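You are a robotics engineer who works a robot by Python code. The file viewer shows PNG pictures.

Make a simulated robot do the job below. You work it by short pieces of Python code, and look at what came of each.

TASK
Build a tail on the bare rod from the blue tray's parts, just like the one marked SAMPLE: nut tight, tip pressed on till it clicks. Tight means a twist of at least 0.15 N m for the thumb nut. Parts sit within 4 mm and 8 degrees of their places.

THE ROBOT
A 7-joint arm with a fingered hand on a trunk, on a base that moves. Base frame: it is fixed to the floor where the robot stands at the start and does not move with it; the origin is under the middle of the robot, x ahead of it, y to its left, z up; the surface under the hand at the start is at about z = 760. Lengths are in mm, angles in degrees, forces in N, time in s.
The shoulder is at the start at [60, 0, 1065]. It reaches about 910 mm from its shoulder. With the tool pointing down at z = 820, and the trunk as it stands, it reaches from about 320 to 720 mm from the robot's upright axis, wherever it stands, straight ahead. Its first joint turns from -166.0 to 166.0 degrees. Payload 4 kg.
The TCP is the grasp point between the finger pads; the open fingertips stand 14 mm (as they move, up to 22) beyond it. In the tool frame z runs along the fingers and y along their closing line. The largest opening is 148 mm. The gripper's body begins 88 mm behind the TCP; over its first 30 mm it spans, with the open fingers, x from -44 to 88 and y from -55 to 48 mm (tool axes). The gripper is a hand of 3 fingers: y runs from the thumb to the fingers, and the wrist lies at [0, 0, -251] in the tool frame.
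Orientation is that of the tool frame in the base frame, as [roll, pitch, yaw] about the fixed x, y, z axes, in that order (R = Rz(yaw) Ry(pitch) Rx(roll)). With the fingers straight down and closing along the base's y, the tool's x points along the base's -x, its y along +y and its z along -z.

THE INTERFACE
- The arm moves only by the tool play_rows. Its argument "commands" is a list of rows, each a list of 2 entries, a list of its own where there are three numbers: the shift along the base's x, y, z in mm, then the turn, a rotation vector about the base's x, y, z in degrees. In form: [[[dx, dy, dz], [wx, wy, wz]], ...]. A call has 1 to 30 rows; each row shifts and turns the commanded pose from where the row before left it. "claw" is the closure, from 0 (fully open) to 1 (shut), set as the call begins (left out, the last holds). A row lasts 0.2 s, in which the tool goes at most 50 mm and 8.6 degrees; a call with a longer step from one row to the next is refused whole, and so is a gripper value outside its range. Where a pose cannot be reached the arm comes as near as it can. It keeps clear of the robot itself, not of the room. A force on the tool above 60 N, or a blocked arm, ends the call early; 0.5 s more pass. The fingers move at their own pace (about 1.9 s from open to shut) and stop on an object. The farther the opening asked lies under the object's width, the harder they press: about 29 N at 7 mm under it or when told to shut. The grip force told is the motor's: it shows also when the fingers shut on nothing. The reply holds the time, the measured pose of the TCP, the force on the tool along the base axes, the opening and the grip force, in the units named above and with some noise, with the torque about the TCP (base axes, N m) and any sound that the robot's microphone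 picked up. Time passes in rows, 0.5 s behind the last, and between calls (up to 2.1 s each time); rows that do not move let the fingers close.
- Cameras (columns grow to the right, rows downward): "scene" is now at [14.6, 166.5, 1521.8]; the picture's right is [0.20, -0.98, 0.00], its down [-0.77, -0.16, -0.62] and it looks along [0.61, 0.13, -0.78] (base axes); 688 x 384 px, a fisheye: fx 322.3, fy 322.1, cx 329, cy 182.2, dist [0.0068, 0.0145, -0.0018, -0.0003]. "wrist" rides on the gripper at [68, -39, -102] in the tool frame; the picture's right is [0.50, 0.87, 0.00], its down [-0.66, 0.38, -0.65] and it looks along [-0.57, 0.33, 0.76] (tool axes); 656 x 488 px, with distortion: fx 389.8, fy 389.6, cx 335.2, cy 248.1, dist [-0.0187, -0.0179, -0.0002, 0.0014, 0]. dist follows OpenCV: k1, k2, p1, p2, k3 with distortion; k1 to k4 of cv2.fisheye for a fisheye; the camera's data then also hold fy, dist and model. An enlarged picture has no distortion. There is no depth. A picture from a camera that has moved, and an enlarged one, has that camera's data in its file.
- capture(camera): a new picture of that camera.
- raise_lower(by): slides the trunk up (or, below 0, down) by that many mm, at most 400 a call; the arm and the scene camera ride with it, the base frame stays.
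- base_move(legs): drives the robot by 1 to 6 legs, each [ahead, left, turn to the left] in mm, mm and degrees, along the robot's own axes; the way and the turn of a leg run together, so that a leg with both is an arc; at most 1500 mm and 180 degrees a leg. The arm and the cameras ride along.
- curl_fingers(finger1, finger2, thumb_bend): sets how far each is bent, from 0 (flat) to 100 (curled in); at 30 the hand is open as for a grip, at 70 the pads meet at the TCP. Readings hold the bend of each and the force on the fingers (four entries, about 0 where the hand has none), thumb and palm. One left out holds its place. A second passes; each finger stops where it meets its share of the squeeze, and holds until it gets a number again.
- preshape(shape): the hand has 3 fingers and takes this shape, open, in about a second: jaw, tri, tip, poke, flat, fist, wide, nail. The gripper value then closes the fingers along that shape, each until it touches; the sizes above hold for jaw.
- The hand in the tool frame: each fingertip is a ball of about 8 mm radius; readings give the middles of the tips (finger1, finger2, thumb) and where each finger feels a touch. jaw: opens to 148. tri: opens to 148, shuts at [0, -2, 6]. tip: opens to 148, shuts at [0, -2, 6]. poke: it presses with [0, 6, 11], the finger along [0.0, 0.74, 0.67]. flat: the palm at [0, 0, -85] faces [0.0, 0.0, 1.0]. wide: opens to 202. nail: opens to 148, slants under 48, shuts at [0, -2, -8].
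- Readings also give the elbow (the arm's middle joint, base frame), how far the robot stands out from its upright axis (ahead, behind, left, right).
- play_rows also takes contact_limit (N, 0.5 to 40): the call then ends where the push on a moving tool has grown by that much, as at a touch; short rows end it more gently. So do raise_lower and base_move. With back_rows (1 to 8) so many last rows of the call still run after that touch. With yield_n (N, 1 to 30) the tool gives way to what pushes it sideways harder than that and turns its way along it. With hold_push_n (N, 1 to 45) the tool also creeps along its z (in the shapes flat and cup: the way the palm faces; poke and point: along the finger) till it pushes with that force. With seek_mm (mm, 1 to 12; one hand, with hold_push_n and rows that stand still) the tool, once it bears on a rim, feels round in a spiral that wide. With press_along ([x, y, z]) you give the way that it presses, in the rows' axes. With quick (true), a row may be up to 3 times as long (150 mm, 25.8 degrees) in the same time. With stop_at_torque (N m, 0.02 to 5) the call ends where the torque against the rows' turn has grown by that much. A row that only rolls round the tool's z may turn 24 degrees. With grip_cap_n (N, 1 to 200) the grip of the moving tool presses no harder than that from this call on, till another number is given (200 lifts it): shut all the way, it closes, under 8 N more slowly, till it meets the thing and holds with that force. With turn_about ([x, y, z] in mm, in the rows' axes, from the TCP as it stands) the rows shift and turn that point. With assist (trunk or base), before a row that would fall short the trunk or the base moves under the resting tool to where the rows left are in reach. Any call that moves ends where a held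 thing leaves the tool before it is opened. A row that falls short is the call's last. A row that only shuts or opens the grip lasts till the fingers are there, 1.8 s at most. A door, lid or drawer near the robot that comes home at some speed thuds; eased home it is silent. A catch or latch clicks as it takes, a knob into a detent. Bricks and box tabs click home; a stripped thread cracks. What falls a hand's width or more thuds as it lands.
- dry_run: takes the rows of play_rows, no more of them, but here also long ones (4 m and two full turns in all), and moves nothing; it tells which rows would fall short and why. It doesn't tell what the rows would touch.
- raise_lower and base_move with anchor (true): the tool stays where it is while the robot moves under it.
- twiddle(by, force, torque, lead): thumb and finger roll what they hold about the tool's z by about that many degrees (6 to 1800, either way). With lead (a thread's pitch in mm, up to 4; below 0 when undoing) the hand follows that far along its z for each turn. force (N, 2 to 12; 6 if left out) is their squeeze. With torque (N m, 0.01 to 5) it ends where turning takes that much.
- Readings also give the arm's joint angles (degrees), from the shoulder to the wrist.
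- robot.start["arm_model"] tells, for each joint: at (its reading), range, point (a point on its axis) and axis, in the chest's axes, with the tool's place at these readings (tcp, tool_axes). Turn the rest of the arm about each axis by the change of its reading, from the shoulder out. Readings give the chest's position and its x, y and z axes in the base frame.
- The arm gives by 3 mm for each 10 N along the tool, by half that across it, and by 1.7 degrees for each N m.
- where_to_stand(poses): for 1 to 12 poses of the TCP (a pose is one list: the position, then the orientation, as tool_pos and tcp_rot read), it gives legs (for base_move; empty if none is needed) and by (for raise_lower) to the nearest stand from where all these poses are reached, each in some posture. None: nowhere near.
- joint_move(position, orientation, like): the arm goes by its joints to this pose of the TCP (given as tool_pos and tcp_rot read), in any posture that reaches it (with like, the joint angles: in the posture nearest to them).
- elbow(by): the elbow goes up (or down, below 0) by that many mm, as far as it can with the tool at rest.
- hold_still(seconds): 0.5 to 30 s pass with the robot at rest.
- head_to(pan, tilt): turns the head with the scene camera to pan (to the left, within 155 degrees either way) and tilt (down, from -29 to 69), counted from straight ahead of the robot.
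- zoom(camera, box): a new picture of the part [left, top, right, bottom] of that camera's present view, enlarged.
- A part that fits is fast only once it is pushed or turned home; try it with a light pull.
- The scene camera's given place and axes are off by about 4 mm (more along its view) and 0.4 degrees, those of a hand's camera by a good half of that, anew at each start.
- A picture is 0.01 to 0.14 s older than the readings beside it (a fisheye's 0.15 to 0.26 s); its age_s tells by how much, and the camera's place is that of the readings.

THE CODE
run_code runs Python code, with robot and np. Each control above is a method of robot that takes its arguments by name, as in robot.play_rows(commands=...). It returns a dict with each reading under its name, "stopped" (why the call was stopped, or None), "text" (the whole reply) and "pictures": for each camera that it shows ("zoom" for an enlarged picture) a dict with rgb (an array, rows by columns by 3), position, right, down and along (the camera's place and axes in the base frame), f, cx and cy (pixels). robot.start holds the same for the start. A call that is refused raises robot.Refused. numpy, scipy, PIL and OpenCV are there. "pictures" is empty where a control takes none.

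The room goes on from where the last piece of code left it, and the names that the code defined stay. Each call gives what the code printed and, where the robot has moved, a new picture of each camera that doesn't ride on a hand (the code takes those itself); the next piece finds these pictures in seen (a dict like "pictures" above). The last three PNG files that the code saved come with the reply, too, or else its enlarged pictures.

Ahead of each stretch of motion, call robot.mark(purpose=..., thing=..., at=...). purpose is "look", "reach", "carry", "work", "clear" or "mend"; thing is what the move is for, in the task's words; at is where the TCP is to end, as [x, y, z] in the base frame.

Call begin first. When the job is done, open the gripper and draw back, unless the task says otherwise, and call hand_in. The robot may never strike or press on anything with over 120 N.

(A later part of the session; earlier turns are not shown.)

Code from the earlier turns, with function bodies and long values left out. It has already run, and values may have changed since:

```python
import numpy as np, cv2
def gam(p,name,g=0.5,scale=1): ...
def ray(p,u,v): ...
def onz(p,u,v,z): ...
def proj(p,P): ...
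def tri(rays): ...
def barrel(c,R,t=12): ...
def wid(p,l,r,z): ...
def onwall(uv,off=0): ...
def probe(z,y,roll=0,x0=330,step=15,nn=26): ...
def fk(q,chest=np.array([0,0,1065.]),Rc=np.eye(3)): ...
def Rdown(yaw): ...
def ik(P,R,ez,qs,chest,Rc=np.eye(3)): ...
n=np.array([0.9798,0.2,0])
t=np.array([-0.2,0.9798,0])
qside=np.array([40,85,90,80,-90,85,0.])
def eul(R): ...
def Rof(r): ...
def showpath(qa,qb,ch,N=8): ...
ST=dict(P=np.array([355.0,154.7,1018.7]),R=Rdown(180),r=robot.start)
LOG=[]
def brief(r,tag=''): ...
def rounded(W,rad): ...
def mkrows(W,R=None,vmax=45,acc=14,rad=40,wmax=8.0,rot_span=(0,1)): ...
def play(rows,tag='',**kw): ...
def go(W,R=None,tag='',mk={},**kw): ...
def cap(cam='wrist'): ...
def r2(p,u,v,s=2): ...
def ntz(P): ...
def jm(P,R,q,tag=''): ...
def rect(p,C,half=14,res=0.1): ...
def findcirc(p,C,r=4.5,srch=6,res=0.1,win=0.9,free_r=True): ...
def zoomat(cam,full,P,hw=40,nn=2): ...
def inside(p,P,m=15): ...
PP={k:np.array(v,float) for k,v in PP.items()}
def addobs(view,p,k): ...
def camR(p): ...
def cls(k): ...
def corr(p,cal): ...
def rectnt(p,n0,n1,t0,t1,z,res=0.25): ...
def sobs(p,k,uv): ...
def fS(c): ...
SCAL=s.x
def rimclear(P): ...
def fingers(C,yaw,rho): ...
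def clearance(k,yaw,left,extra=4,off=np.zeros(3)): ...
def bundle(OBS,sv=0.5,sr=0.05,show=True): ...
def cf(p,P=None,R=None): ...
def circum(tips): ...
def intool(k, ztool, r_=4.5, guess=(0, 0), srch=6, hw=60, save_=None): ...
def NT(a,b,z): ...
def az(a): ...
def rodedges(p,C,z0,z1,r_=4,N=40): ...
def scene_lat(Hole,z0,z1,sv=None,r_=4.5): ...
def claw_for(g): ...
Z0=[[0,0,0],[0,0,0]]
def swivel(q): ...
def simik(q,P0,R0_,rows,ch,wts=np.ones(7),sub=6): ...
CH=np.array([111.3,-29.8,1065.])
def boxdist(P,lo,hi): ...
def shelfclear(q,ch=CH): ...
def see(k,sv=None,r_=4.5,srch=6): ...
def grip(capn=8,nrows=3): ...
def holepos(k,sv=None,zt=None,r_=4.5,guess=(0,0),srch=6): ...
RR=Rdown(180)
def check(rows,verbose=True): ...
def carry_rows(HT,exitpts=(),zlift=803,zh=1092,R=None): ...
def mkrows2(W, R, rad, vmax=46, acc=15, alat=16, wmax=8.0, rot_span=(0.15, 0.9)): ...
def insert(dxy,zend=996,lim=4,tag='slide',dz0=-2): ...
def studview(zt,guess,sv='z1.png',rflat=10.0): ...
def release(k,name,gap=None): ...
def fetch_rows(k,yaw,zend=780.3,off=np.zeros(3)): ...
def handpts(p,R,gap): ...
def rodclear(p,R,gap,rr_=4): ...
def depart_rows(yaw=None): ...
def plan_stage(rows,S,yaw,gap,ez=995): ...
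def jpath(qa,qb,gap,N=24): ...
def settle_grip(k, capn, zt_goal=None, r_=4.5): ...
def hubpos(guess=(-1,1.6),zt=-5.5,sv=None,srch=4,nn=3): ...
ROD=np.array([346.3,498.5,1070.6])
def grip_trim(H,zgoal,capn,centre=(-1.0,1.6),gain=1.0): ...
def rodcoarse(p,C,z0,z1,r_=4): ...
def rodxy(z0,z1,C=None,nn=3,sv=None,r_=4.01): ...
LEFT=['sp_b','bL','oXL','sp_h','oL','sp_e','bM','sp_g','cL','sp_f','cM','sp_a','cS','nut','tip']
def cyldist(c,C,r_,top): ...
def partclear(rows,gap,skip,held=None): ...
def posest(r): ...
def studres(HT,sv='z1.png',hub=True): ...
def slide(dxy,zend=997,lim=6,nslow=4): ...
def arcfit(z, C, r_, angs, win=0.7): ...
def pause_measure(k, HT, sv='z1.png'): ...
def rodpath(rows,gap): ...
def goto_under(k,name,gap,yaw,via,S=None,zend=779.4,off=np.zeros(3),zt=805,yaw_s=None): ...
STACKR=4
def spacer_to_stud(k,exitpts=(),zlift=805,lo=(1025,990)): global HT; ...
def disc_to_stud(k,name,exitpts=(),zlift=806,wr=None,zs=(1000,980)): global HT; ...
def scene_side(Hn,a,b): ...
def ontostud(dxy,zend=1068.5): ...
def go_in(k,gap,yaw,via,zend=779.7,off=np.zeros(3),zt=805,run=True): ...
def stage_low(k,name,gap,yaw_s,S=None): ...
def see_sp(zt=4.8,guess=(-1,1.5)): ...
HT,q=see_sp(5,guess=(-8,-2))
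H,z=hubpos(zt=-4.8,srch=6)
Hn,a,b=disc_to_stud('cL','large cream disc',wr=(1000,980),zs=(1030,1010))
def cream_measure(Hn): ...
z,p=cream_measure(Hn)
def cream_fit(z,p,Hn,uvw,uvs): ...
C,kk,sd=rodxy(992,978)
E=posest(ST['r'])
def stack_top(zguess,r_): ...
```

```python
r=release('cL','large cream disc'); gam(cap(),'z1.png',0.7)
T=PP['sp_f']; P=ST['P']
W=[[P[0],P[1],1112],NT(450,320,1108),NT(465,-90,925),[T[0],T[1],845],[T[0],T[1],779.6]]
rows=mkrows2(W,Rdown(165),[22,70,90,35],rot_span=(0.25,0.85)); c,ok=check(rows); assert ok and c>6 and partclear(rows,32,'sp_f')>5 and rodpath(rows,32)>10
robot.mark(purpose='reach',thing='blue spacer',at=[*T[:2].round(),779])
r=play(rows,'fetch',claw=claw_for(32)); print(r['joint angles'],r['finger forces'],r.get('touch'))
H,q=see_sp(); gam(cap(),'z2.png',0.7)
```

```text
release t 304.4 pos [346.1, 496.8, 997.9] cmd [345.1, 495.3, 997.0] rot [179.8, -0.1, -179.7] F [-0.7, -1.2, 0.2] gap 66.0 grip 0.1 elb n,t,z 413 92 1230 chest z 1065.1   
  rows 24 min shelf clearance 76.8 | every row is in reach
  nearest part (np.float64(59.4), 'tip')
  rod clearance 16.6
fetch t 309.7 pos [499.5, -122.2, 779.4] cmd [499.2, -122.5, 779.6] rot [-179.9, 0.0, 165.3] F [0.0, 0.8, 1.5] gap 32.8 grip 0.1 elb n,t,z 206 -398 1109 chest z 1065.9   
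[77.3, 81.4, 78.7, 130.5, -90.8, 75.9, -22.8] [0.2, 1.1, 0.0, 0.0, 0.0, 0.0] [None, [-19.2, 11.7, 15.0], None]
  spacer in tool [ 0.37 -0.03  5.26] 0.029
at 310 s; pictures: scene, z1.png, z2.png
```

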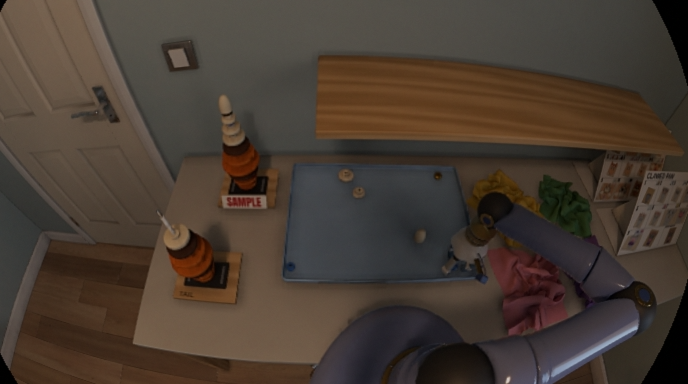

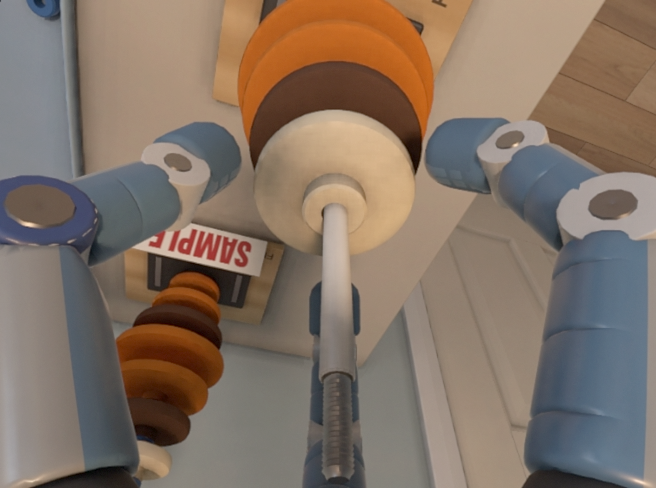

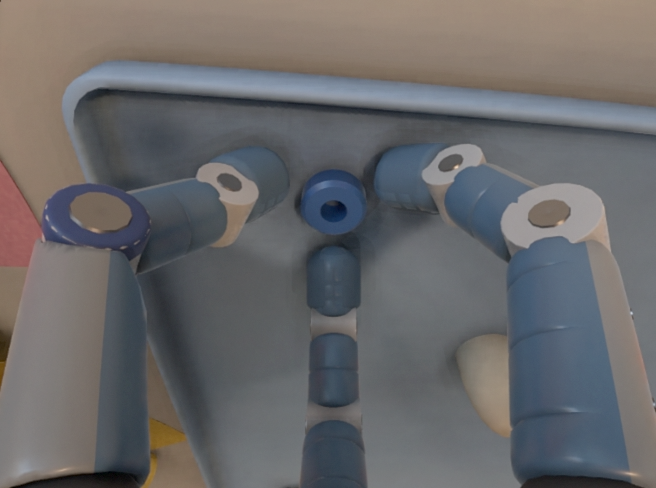

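```python
r=grip_trim(H,5.1,8,gain=0.6)
def spacer_to_hover(k,exitpts=(),zlift=805):
    global HT
    HT,q=see_sp(4.3); r=ST['r']
    assert q<0.08 and 15<r['finger_gap']<24 and min(r['finger forces'][0],r['finger forces'][1],r['finger forces'][4])>2.5
    rows=carry_rows(HT,exitpts,zlift=zlift)+[Z0]; c,ok=check(rows); assert ok and c>4 and partclear(rows,20,k,22)>2
    robot.mark(purpose='carry',thing='blue spacer',at=[345.5,497,1010])
    r=play(rows,'carry'); print(r['finger forces']); LEFT.remove(k)
    HT,q=see_sp(4.0); gam(cap(),'z3.png',0.7); assert q<0.08
    Hole=ST['P']+ST['R']@HT; E=(posest(r)-ST['P']).mean(0); dp=ROD-Hole-E*0.8+np.array([-0.3,0,0]); print('  by pose',dp[:2].round(2))
    return Hole,dp[:2]
Hole,dp=spacer_to_hover('sp_f')
C,kk,sd=rodxy(1046,1025,sv='z1.png'); d=(C-Hole-0.8*az(30))[:2]; print('  rod',C.round(2),kk,sd,'less bias',d.round(2))
l,lat,rr,q=scene_lat(Hole,1045,1025,'z2.png'); print('scene lateral',l,'wrist gives',d@lat[:2],rr,q)
```

```text
grip t 310.9 pos [498.2, -122.3, 778.9] cmd [498.1, -123.3, 779.4] rot [-179.9, 0.0, 165.3] F [-0.2, 0.6, 0.3] gap 18.3 grip 8.1 elb n,t,z 205 -398 1110 chest z 1065.8   
  ff [7.3, 6.4, 0.0, 0.1, 6.4, 0.1] meanF [0.19, 0.1, 1.21] touch [[10.2, 5.0, 4.8], [-7.6, 6.0, 5.3], [0.9, -10.0, 5.1]]
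  spacer in tool [0.   0.61 4.49] 0.029
  rows 22 min shelf clearance 85.0 | every row is in reach
  nearest part (np.float64(63.5), 'tip')
carry t 315.7 pos [347.3, 499.2, 1092.9] cmd [346.3, 497.9, 1092.0] rot [180.0, 0.2, 179.9] F [-0.2, -0.2, 0.3] gap 18.5 grip 8.2 elb n,t,z 378 112 1257 chest z 1065.5   
[7.9, 6.2, 0.0, 0.1, 5.5, 0.0]
  spacer in tool [-0.13  1.45  4.36] 0.028
  by pose [-1.45 -1.71]
  rod [ 345.71  497.2  1070.6 ] 39 0.028 less bias [-1.41 -2.54]
scene lateral 0.14285011486201366 wrist gives -0.1113955126239693 4.41 0.030054218399095056
at 316 s; pictures: scene, z3.png, z1.png, z2.png
```

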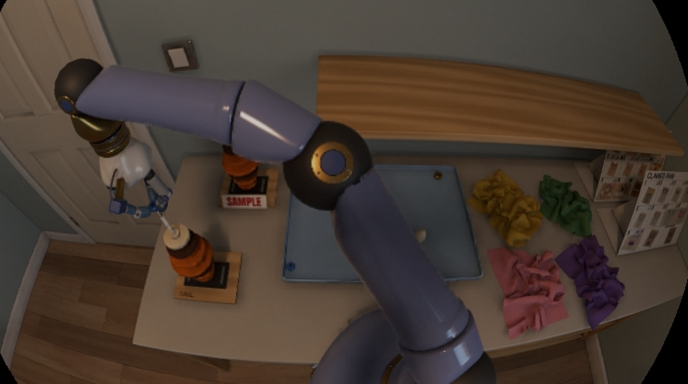

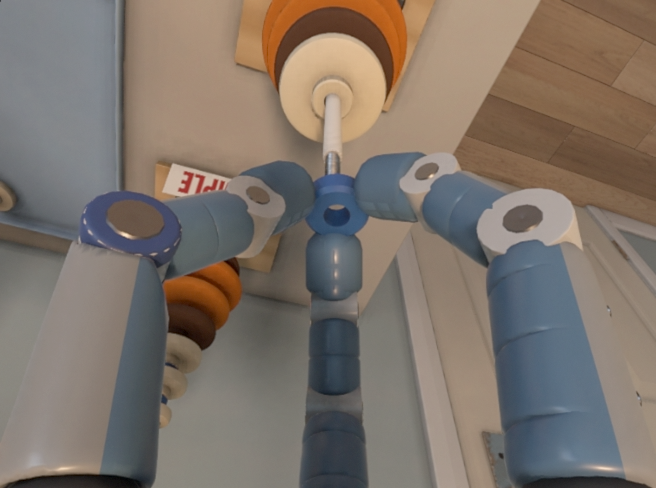

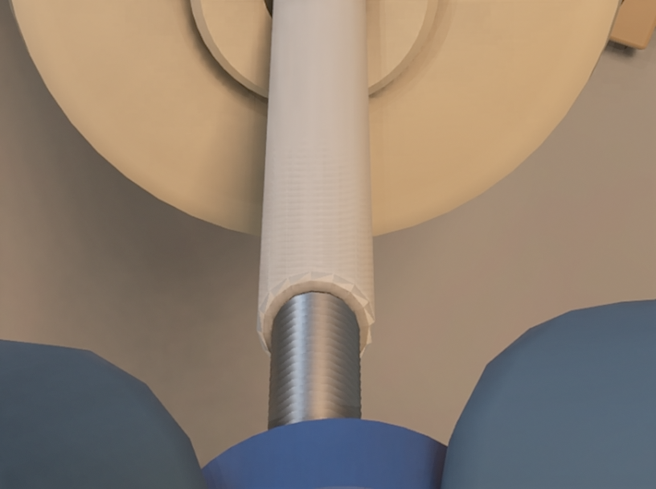

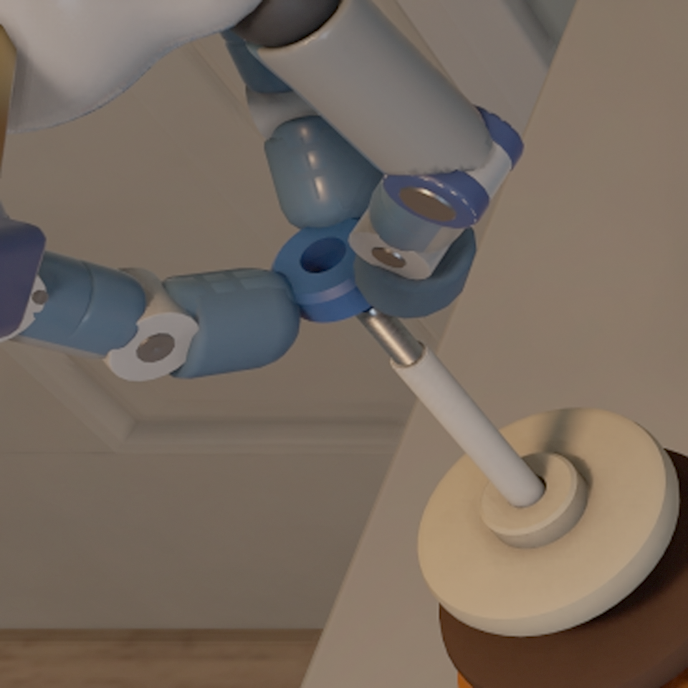

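```python
fs=corr(cap('scene'),SCAL); p=corr(zoomat('scene',fs,Hole-[0,0,25],32,3),SCAL)
ax=np.array([ROD[0],ROD[1]-3.5,0]); 
zs_=[tri([ray(p,*uv),(ax,np.array([0,0,1.]))])[0][2] for uv in((411,355),(531,494))]; print('shoulder to hub top',zs_[0]-zs_[1])
r=ontostud([-1.3,-2.25]); assert not r['stopped']
Hn,a,b=pause_measure('sp_f',HT)
C,kk,sd=rodxy(1030,1010); d=(C-Hn-0.7*az(30))[:2]; print('  rod',C.round(2),kk,sd,'less bias',d.round(2))
```

```text
shoulder to hub top 63.08190721859978
stud t 317.5 pos [346.6, 494.6, 1068.7] cmd [345.0, 495.6, 1068.5] rot [180.0, 0.2, 179.9] F [0.2, 0.0, -0.1] gap 18.8 grip 8.2 elb n,t,z 390 97 1258 chest z 1065.5   
  hole now [-0.25  1.76  4.13] was [-0.13  1.45  4.36] 0.019
  stud-hole by size [0.33 1.1  7.5 ] z 1071.88 q 0.02 | two views [-0.08  0.86  8.11] z 1072.48 e 0.02 q 0.158 0.036
  rod [ 345.18  498.38 1070.6 ] 28 0.062 less bias [-0.68  0.63]
at 318 s; pictures: scene, z1.png, z2.png
```

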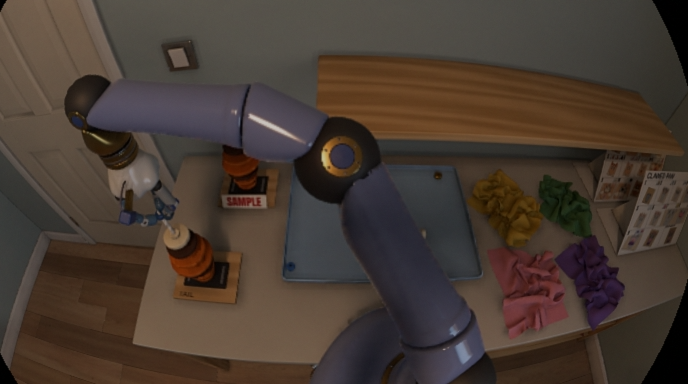

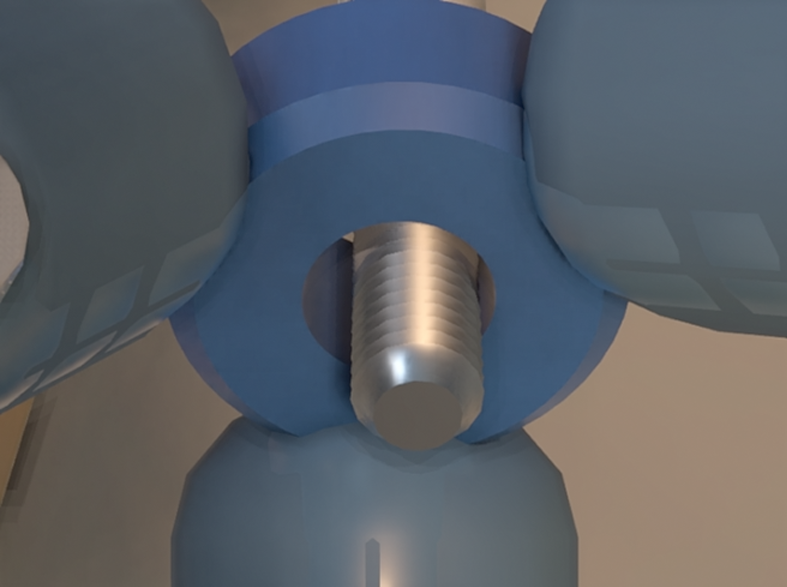

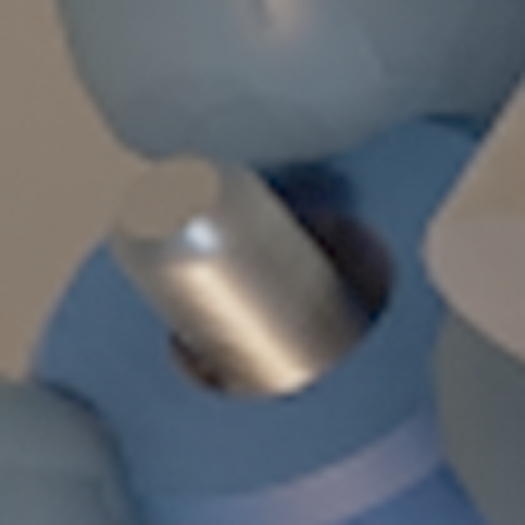

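```python
def slide_seat(dxy,zslow,zend,lim=3):
    z=ST['P'][2]; rows=[[[float(dxy[0]),float(dxy[1]),0],[0,0,0]]]+[[[0,0,-1.2],[0,0,0]]]*4+[[[0,0,-2.5],[0,0,0]]]; rem=z-7.3-zslow
    if rem>0: k=int(np.ceil(rem/4.95)); rows+=[[[0,0,-rem/k],[0,0,0]]]*k
    rem2=min(zslow,z-7.3)-zend; k=int(np.ceil(rem2/1.5)); rows+=[[[0,0,-rem2/k],[0,0,0]]]*k
    P0=ST['P'].copy(); r=play(rows,'seat',contact_limit=lim); print('  ff',r['finger forces'])
    if r['stopped']: ST['P'][:2]=P0[:2]+np.array(dxy)[:2]
    return r
r=slide_seat([-0.05,0.87],1012,1002); gam(cap(),'z1.png',0.7)
```

```text
seat t 322.8 pos [345.1, 497.5, 1005.1] cmd [345.1, 497.5, 1005.1] rot [180.0, 0.2, 179.9] F [-0.2, 0.1, 1.4] gap 17.5 grip 8.0 elb n,t,z 409 92 1236 chest z 1065.0 STOP: stopped in row 23: the force on the tool changed by as much as was asked; the commanded pose now lies on the row's line, as far along as the tool got 
  ff [8.4, 6.0, 0.0, 0.0, 5.7, 0.1]
at 323 s; pictures: scene, z1.png
```

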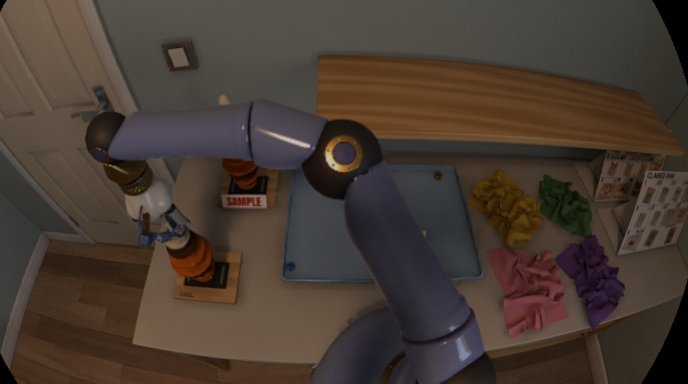

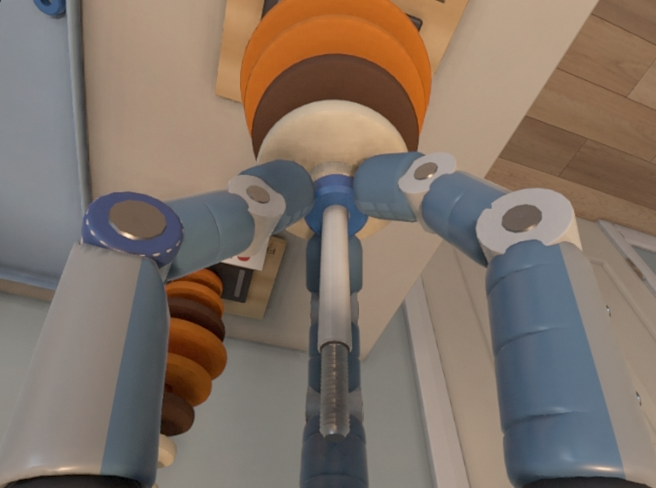

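```python
import inspect
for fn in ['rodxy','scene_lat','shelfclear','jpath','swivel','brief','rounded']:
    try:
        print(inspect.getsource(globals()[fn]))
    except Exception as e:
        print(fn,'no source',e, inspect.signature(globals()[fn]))
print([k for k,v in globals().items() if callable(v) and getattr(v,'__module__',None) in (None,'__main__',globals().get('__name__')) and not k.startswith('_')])
print(ST['r']['text'])
s=cap('scene'); gam(s,'z1.png',0.7,2); gam(cap(),'z2.png',0.7,1.3)
```

```text
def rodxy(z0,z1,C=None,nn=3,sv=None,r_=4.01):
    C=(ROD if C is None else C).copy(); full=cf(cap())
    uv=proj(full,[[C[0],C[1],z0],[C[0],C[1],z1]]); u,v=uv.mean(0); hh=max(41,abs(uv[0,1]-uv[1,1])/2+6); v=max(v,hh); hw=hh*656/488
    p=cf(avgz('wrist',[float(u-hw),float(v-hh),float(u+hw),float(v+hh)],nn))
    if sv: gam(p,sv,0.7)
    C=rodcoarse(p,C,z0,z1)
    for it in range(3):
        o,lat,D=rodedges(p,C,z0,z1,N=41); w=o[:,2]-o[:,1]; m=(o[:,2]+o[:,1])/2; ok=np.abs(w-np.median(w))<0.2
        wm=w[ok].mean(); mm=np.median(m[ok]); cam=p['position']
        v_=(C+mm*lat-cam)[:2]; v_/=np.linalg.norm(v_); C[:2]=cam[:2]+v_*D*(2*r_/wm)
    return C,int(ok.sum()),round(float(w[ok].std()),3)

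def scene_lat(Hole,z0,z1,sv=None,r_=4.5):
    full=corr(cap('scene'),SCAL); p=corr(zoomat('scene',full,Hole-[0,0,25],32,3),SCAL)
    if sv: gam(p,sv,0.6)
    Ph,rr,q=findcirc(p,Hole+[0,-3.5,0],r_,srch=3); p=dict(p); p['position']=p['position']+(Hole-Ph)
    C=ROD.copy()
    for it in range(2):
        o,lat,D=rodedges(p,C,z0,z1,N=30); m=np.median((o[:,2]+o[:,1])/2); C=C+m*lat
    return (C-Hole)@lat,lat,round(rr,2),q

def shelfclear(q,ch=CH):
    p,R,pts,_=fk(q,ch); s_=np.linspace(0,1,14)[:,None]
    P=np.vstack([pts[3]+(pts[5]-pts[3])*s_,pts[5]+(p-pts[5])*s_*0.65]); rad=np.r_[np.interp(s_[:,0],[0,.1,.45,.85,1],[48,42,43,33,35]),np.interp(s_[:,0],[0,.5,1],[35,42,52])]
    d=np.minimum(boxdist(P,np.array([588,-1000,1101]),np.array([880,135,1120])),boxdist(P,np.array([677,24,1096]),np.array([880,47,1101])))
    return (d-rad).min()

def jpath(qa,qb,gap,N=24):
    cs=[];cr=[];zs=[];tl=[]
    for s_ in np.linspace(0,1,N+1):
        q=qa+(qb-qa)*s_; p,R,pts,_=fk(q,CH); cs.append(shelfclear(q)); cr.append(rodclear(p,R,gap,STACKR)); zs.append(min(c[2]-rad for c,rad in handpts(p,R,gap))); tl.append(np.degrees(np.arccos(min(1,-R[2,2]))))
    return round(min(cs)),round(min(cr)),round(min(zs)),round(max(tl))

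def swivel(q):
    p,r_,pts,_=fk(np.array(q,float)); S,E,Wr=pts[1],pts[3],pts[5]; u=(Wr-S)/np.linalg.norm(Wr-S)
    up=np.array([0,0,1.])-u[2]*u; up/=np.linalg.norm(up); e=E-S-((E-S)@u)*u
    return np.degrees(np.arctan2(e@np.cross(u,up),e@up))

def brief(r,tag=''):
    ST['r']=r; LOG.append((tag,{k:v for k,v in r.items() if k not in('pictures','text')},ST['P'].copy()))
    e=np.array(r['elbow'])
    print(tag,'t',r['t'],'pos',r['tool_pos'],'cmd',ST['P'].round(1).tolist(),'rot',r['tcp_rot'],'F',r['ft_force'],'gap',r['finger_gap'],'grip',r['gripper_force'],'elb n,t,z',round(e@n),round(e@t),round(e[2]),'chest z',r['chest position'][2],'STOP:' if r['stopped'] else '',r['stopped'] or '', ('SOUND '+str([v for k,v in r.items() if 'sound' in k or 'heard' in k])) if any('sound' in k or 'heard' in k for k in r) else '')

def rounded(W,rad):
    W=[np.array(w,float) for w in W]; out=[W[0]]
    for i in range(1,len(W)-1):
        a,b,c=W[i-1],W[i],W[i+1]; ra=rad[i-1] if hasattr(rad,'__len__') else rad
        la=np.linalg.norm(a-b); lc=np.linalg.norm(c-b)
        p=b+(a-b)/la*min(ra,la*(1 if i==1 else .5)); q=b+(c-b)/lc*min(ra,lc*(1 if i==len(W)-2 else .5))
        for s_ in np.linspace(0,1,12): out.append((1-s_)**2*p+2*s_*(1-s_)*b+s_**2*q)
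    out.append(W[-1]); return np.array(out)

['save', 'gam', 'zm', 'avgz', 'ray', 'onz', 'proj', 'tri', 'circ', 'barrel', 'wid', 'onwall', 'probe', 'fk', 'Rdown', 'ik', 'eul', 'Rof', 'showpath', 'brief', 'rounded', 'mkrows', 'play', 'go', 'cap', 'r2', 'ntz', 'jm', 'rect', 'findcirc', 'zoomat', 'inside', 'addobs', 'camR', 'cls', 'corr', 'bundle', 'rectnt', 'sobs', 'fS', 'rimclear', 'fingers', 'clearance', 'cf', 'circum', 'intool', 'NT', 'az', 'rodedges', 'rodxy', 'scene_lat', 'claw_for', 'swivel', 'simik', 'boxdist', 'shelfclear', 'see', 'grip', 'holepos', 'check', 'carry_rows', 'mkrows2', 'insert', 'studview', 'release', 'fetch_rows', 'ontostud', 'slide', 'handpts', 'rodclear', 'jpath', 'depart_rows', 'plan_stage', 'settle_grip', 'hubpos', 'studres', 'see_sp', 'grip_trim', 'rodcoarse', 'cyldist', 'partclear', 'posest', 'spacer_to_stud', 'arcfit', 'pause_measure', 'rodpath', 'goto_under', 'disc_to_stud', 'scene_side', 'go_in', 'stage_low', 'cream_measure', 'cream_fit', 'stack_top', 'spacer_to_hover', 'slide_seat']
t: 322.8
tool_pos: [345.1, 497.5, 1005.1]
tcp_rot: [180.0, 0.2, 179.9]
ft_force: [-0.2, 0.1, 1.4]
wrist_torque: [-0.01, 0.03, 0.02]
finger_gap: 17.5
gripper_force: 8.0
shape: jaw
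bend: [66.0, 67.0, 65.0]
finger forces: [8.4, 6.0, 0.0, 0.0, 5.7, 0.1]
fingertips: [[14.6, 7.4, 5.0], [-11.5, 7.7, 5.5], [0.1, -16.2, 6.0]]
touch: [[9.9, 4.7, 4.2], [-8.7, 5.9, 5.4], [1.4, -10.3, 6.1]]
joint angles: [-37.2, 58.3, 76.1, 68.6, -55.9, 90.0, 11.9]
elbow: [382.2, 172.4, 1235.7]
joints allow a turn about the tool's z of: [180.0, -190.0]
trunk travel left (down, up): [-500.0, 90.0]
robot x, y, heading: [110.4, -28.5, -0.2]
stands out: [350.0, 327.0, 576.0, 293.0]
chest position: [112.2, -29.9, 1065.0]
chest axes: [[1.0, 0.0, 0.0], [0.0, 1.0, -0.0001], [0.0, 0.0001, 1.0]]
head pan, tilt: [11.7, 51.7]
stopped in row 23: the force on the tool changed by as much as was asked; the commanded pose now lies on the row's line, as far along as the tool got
at 323 s; pictures: z1.png, z2.png
```

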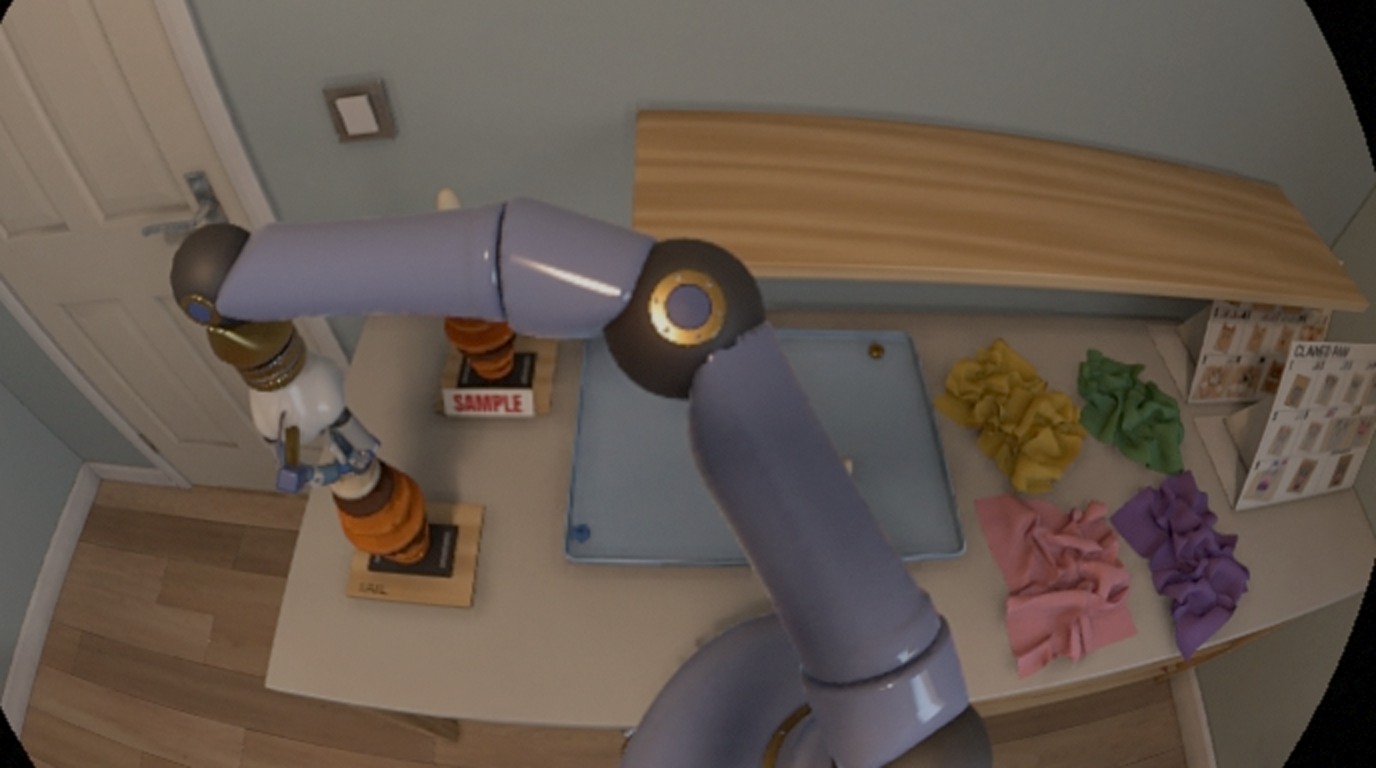

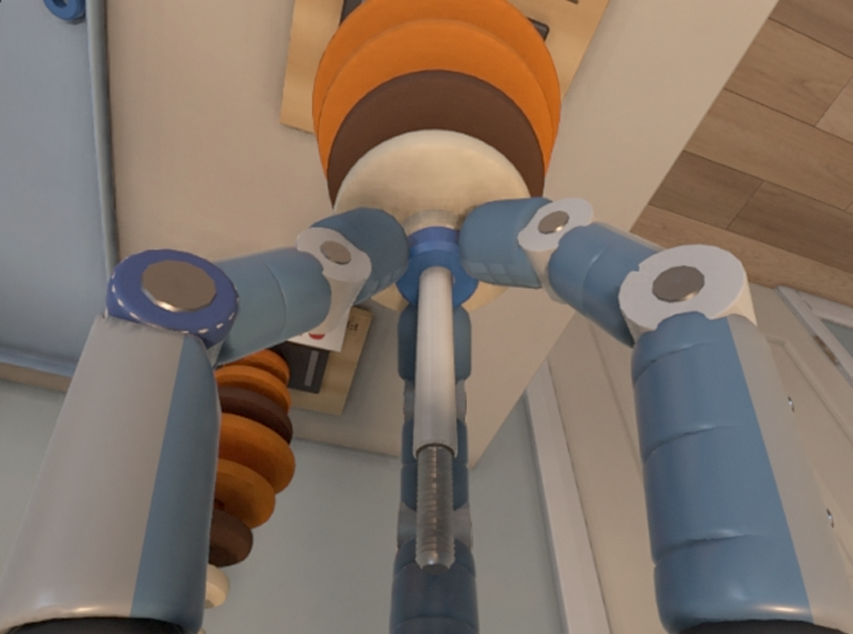

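```python
r=release('sp_f','blue spacer',gap=34)
print(STACKR, CH, qside)
rows=depart_rows(); rodpath(rows,55.5)
for S,ys in ((NT(505,120,816),221.5),(NT(520,140,816),221.5)):
    qb,res=plan_stage(rows,S,ys,55.5); print(qb.round(1), swivel(qb))
    # simulate the way in
    sv=(ST['P'].copy(),ST['R'].copy()); ST['P']=S.copy(); ST['R']=Rdown(ys)
    T=PP['cM']; W=[NT(S@n+50,S@t-10,805),np.r_[T[:2],804],np.r_[T[:2],779.7]]
    rr=mkrows2(W,Rdown(221.5),[20,11],vmax=38,acc=12)
    qs=simik(qb,None,None,rr,CH,sub=4); print([round(shelfclear(q),1) for q in qs[::4]], qs[-1].round(1)); partclear(rr,55.5,'cM')
    ST['P'],ST['R']=sv
print([ (l[0], np.round(ntz(l[2]),0).tolist()) for l in LOG[-40:]])
```

```text
release t 324.1 pos [346.5, 496.6, 1004.0] cmd [345.0, 496.5, 1005.1] rot [180.0, 0.2, 179.9] F [0.3, 0.2, -0.2] gap 34.7 grip 0.1 elb n,t,z 408 95 1236 chest z 1065.0   
4 [ 111.3  -29.8 1065. ] [ 40.  85.  90.  80. -90.  85.   0.]
  rod clearance 26.0
  joint path: shelf, rod, lowest, tilt (40, 84, 799, 7)
[ 18.1 102.9  98.3 120.9 -97.1 103.6 -30.5] 105.30811135836373
[np.float64(48.5), np.float64(10.6), np.float64(8.0)] [   4.3   98.2   98.8   55.7 -101.7   92.6  -81.1]
  nearest part (np.float64(10.6), 'cS')
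  joint path: shelf, rod, lowest, tilt (33, 84, 799, 6)
[ 14.2 103.   99.1 116.  -98.  103.7 -31.7] 105.8257416681219
[np.float64(34.7), np.float64(10.7), np.float64(9.3)] [   4.3   98.4   99.4   55.7 -102.3   92.9  -81.1]
  nearest part (np.float64(12.2), 'cS')
[('stage', [505.0, 150.0, 814.0]), ('in', [726.0, 185.0, 780.0]), ('grip', [725.0, 185.0, 779.0]), ('carry', [436.0, 417.0, 1092.0]), ('stud', [435.0, 417.0, 1068.0]), ('slide', [435.0, 416.0, 997.0]), ('release', [435.0, 416.0, 997.0]), ('depart', [425.0, 300.0, 1075.0]), ('stage', [505.0, 120.0, 816.0]), ('in', [726.0, -74.0, 780.0]), ('grip', [726.0, -74.0, 780.0]), ('carry', [439.0, 418.0, 1092.0]), ('stud', [438.0, 417.0, 1068.0]), ('slide', [438.0, 417.0, 997.0]), ('release', [438.0, 417.0, 997.0]), ('depart', [425.0, 300.0, 1075.0]), ('stage', [505.0, 120.0, 816.0]), ('hover', [627.0, -272.0, 797.0]), ('down', [626.0, -272.0, 779.0]), ('grip', [626.0, -274.0, 779.0]), ('grip', [626.0, -274.0, 780.0]), ('draw', [626.0, -260.0, 780.0]), ('centre', [628.0, -269.0, 780.0]), ('grip', [627.0, -269.0, 779.0]), ('carry', [438.0, 419.0, 1092.0]), ('stud', [437.0, 417.0, 1068.0]), ('slide', [437.0, 416.0, 997.0]), ('release', [437.0, 416.0, 997.0]), ('fetch', [523.0, -226.0, 780.0]), ('grip', [522.0, -226.0, 780.0]), ('carry', [438.0, 418.0, 1092.0]), ('stud', [439.0, 417.0, 1068.0]), ('slide', [437.0, 416.0, 997.0]), ('release', [437.0, 416.0, 997.0]), ('fetch', [465.0, -220.0, 780.0]), ('grip', [463.0, -220.0, 779.0]), ('carry', [439.0, 419.0, 1092.0]), ('stud', [437.0, 417.0, 1068.0]), ('seat', [438.0, 418.0, 1005.0]), ('release', [437.0, 418.0, 1005.0])]
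at 324 s; pictures: scene
```

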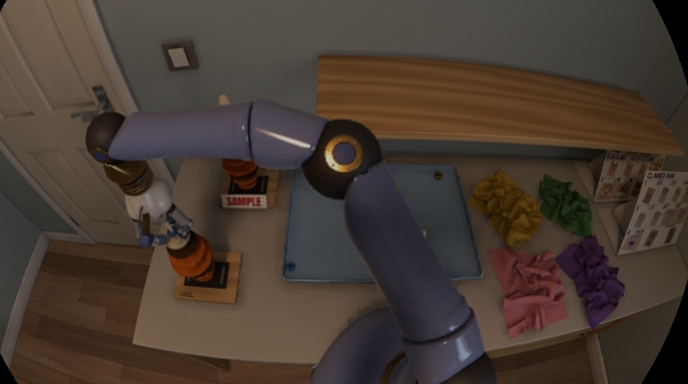

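```python
r=stage_low('cM','medium cream disc',55.5,221.5,S=NT(520,140,816))
T=PP['cM']
W=[NT(580,132,804),NT(700,100,803),np.r_[T[:2],802],np.r_[T[:2],796]]
rows=mkrows2(W,Rdown(221.5),[20,50,5],vmax=38,acc=12)+[Z0]
c,ok=check(rows); pc_=partclear(rows,55.5,'cM'); assert ok and c>6 and pc_>3
r=play(rows,'in')
gam(cap(),'z1.png',0.7,1.4)
H,z=hubpos(zt=-5.5+16.5,sv='z2.png')
```

```text
rod clearance 26.0
  joint path: shelf, rod, lowest, tilt (33, 84, 799, 6)
depart t 326.5 pos [355.8, 378.3, 1075.6] cmd [356.4, 378.9, 1075.0] rot [179.9, 0.2, 179.9] F [-0.1, 0.1, -0.1] gap 56.9 grip 0.0 elb n,t,z 403 -26 1301 chest z 1065.7   
stage t 328.6 pos [481.5, 241.9, 816.1] cmd [481.5, 241.2, 816.0] rot [179.9, -0.1, -138.5] F [-0.3, -0.8, 0.2] gap 57.0 grip 0.1 elb n,t,z 475 -180 1024 chest z 1068.4   
  q [14.8, 97.9, 95.3, 115.9, -94.8, 98.3, -31.2]
  rows 11 min shelf clearance 7.8 | every row is in reach
  nearest part (np.float64(22.1), 'cS')
in t 331.1 pos [740.0, 207.5, 794.9] cmd [740.6, 207.5, 796.0] rot [179.8, -0.2, -138.5] F [0.3, 0.5, -1.3] gap 57.0 grip 0.1 elb n,t,z 495 -124 1045 chest z 1059.5   
  hub by flat [-0.52  1.32 10.8 ] 0.03 by hole [-1.01  1.59 11.66] 0.002
at 331 s; pictures: scene, z1.png, z2.png
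```

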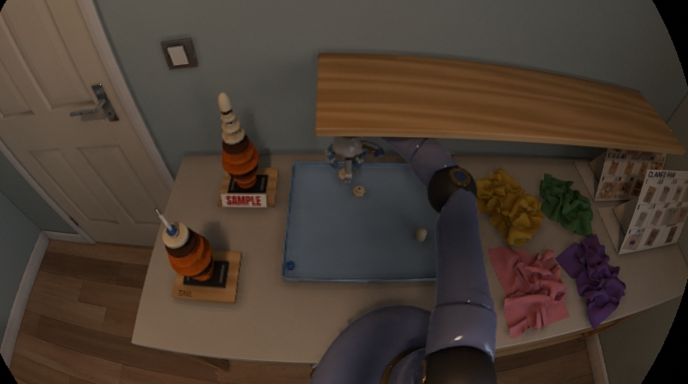

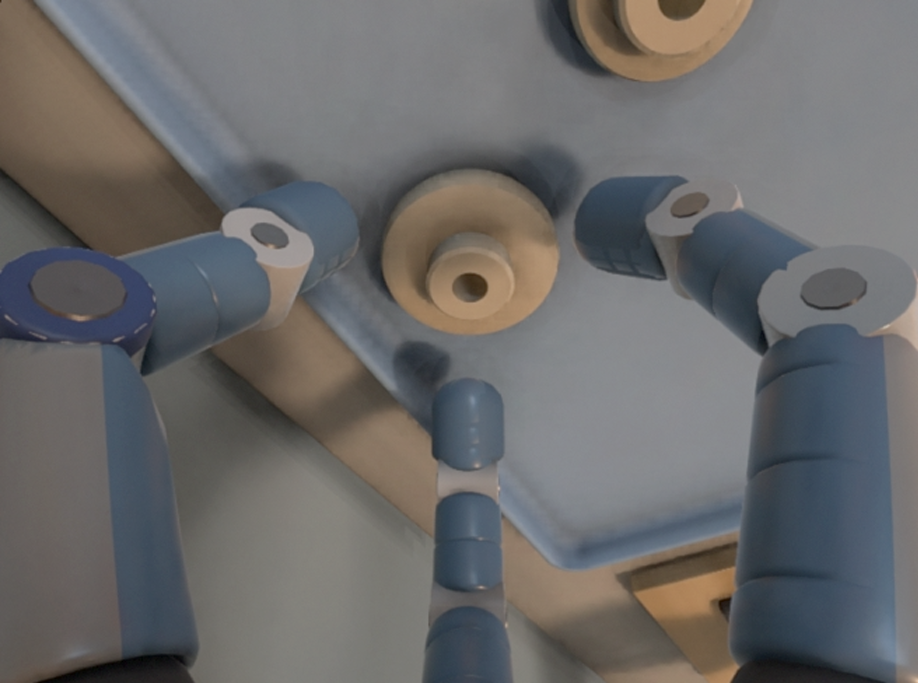

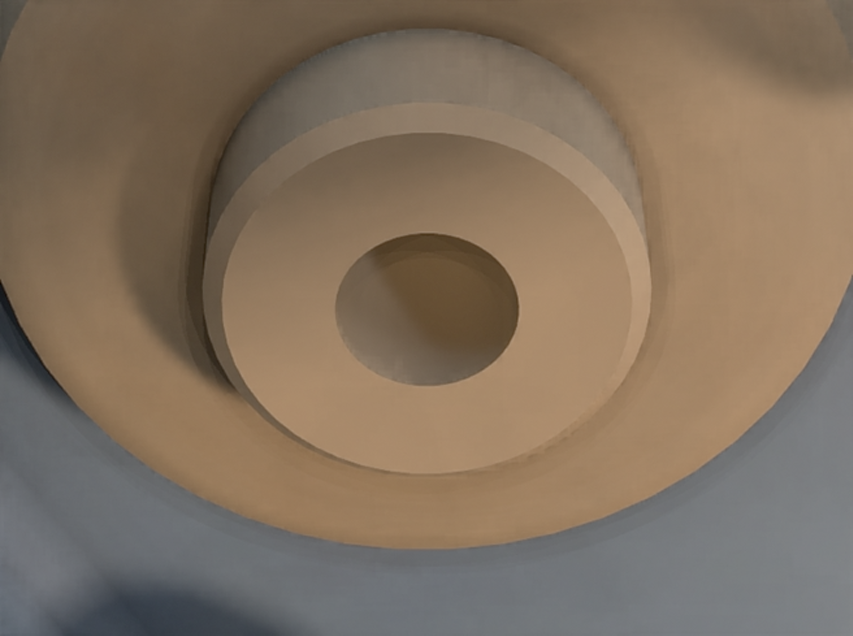

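```python
rows=[[[0,0,-4.5],[0,0,0]]]*3+[[[0,0,-2.0],[0,0,0]]]
r=play(rows,'down',contact_limit=4); print(r['finger forces'],r.get('touch'))
H,z=hubpos(zt=-4.8)
if not r['stopped']:
    r=grip_trim(H,-5.5,9)
    H,z=hubpos()
gam(cap(),'z1.png',0.7,1.3)
```

```text
down t 332.3 pos [738.7, 206.3, 780.0] cmd [740.6, 207.5, 780.5] rot [179.9, -0.1, -138.5] F [0.2, -0.2, 0.2] gap 57.0 grip 0.0 elb n,t,z 496 -123 1042 chest z 1059.5   
[0.0, 0.0, 0.1, 0.0, 0.0, 0.1] None
  hub by flat [-0.19  1.5  -4.77] 0.029 by hole [-0.6   1.74 -4.14] 0.027
grip t 333.4 pos [739.9, 206.6, 779.3] cmd [740.1, 206.9, 779.8] rot [179.9, -0.1, -138.5] F [0.2, 1.3, -0.4] gap 42.8 grip 8.7 elb n,t,z 493 -122 1038 chest z 1059.5   
  ff [5.7, 5.6, 0.0, 0.0, 5.7, 0.0] meanF [-0.23, 0.03, 0.45] touch [[20.8, 11.1, 6.5], [-19.7, 12.4, 5.9], [-1.2, -21.9, 5.4]]
  hub by flat [-0.82  1.29 -5.44] 0.029 by hole [-1.19  1.5  -4.9 ] 0.006
at 333 s; pictures: scene, z1.png
```

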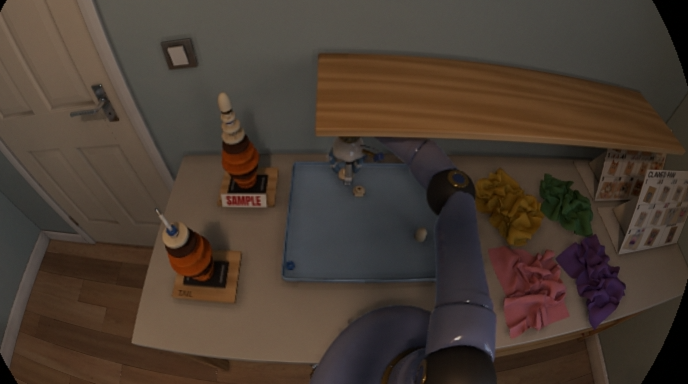

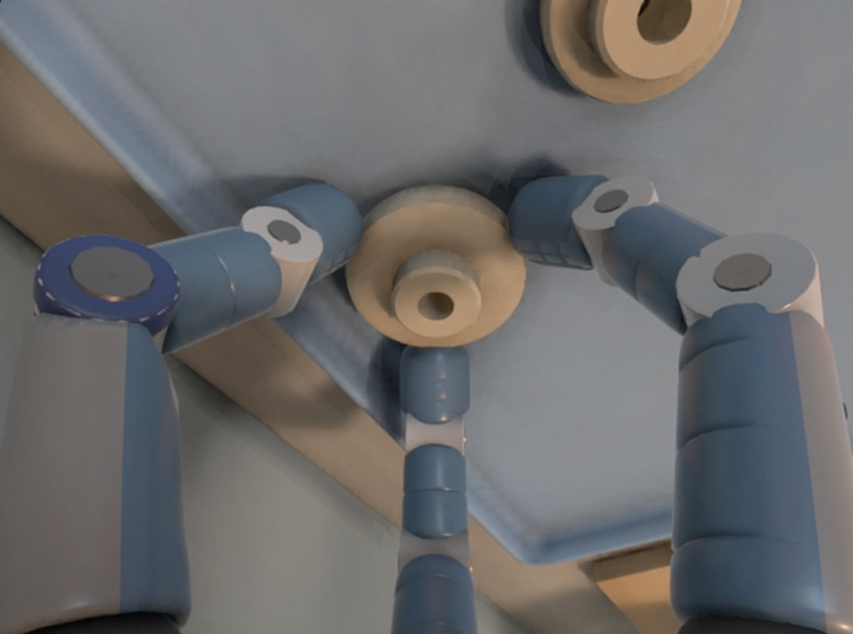

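```python
print(RR)
rows=carry_rows(H,[(690,112),(520,165)],zlift=801); print(check(rows), partclear(rows,41,'cM',47))
Hn,a,b=disc_to_stud('cM','medium cream disc',[(690,112),(520,165)],zlift=801,wr=(1028,1006),zs=(1030,1008))
```

```text
[[-1.  0.  0.]
 [ 0.  1.  0.]
 [ 0.  0. -1.]]
  rows 23 min shelf clearance 8.1 | every row is in reach
  nearest part (np.float64(15.2), 'cS')
(np.float64(8.065572003508457), True) 15.2
  hub by flat [-0.81  1.29 -5.45] 0.03 by hole [-1.19  1.5  -4.91] 0.009
  rows 24 min shelf clearance 8.1 | every row is in reach
  nearest part (np.float64(15.2), 'cS')
carry t 338.6 pos [346.2, 497.7, 1090.7] cmd [345.5, 497.2, 1092.0] rot [179.9, -0.1, 180.0] F [-0.8, 0.5, -0.1] gap 43.7 grip 8.7 elb n,t,z 380 110 1248 chest z 1059.3   
[6.6, 7.8, 0.0, 0.0, 6.8, 0.0]
  hub by flat [-1.01  1.3  -5.86] 0.003 by hole [-1.15  1.38 -5.68] 0.023
  by pose [-1.16 -0.01  0.  ] lateral 0.99 scene lateral 1.08 4.42 0.028
  wrist [-1.34 -0.44  0.  ] 40 0.012
  use [-1.25 -0.32  0.  ]
stud t 340.4 pos [344.6, 497.0, 1068.8] cmd [344.2, 496.9, 1068.5] rot [179.8, -0.1, 180.0] F [-0.4, -1.2, 0.3] gap 43.7 grip 9.0 elb n,t,z 390 102 1246 chest z 1059.3   
  hole now [-0.91  1.25 -6.  ] was [-1.01  1.3  -5.86] 0.008
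  stud-hole by size [ 1.52 -0.54 -4.26] z 1070.24 q 0.113 | two views [-1.42 -2.17 -0.  ] z 1074.5 e 0.01 q 0.028 0.096
at 340 s; pictures: scene, z3.png, z1.png, z2.png
```

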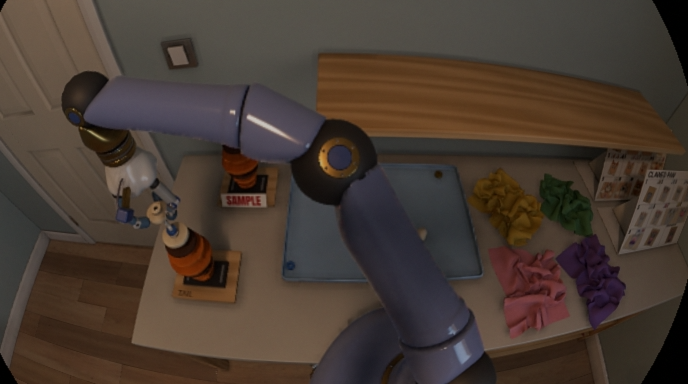

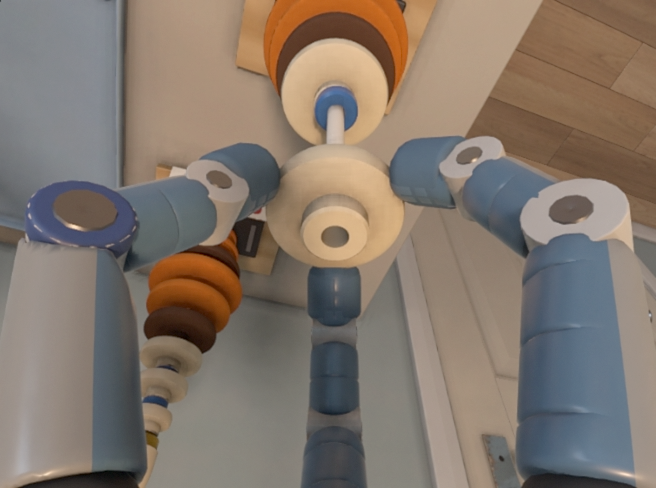

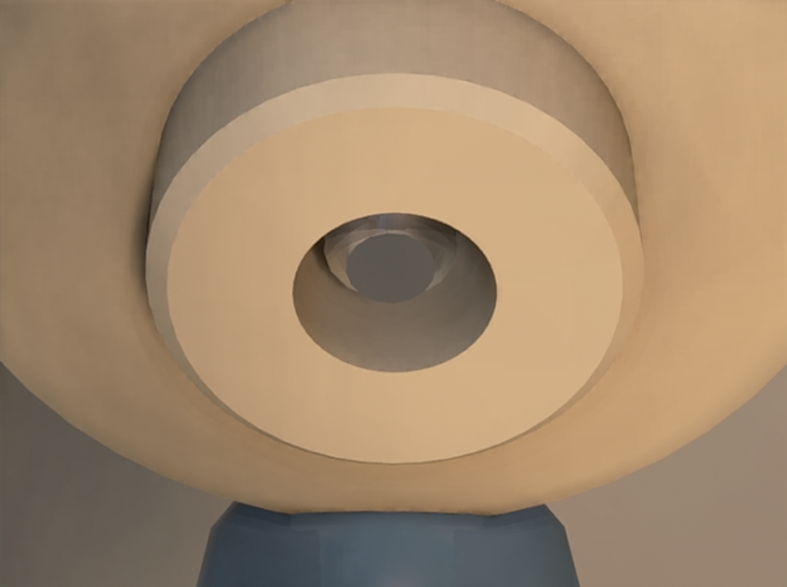

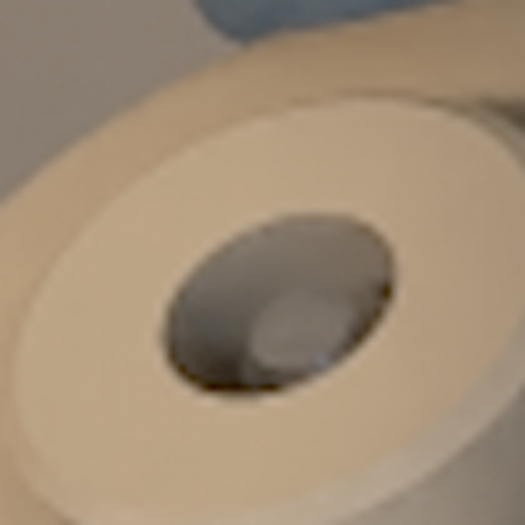

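```python
z,p=cream_measure(Hn)
u,v=proj(p,Hn)[0]; gam({'rgb':np.asarray(p['rgb'])[int(v)-60:int(v)+45,int(u)-55:int(u)+50]},'z2.png',0.5,5)
cream_fit(z,p,Hn,(390,267),(299,330))
```

```text
eye [-0.36 -0.46 -1.22] 0.01 0.035 0.13
fit [-0.34 -0.45 -1.24] 0.04 0.035 0.13
wrist ray at dz -1: [-0.51 -0.55 -1.  ]
at 340 s; pictures: z2.png
```

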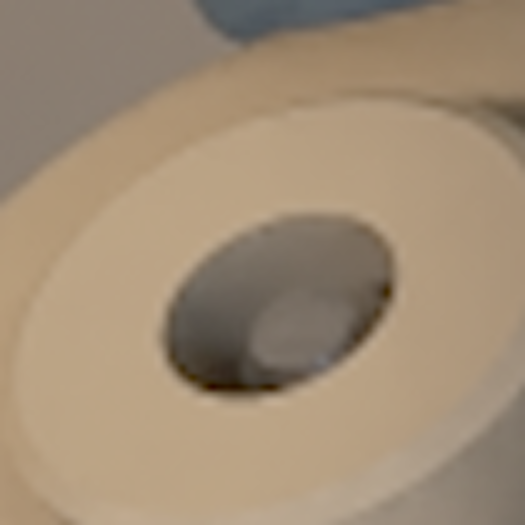

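```python
r=slide_seat((-0.35,-0.45),1021,1012)
gam(cap(),'z1.png',0.7,1.3)
```

```text
seat t 345.2 pos [344.9, 498.0, 1015.1] cmd [344.9, 498.0, 1015.1] rot [179.8, -0.1, 180.0] F [0.4, 0.1, 1.7] gap 43.8 grip 9.5 elb n,t,z 408 94 1230 chest z 1059.2 STOP: stopped in row 21: the force on the tool changed by as much as was asked; the commanded pose now lies on the row's line, as far along as the tool got 
  ff [7.2, 7.1, 0.0, 0.0, 7.6, 0.1]
at 345 s; pictures: scene, z1.png
```

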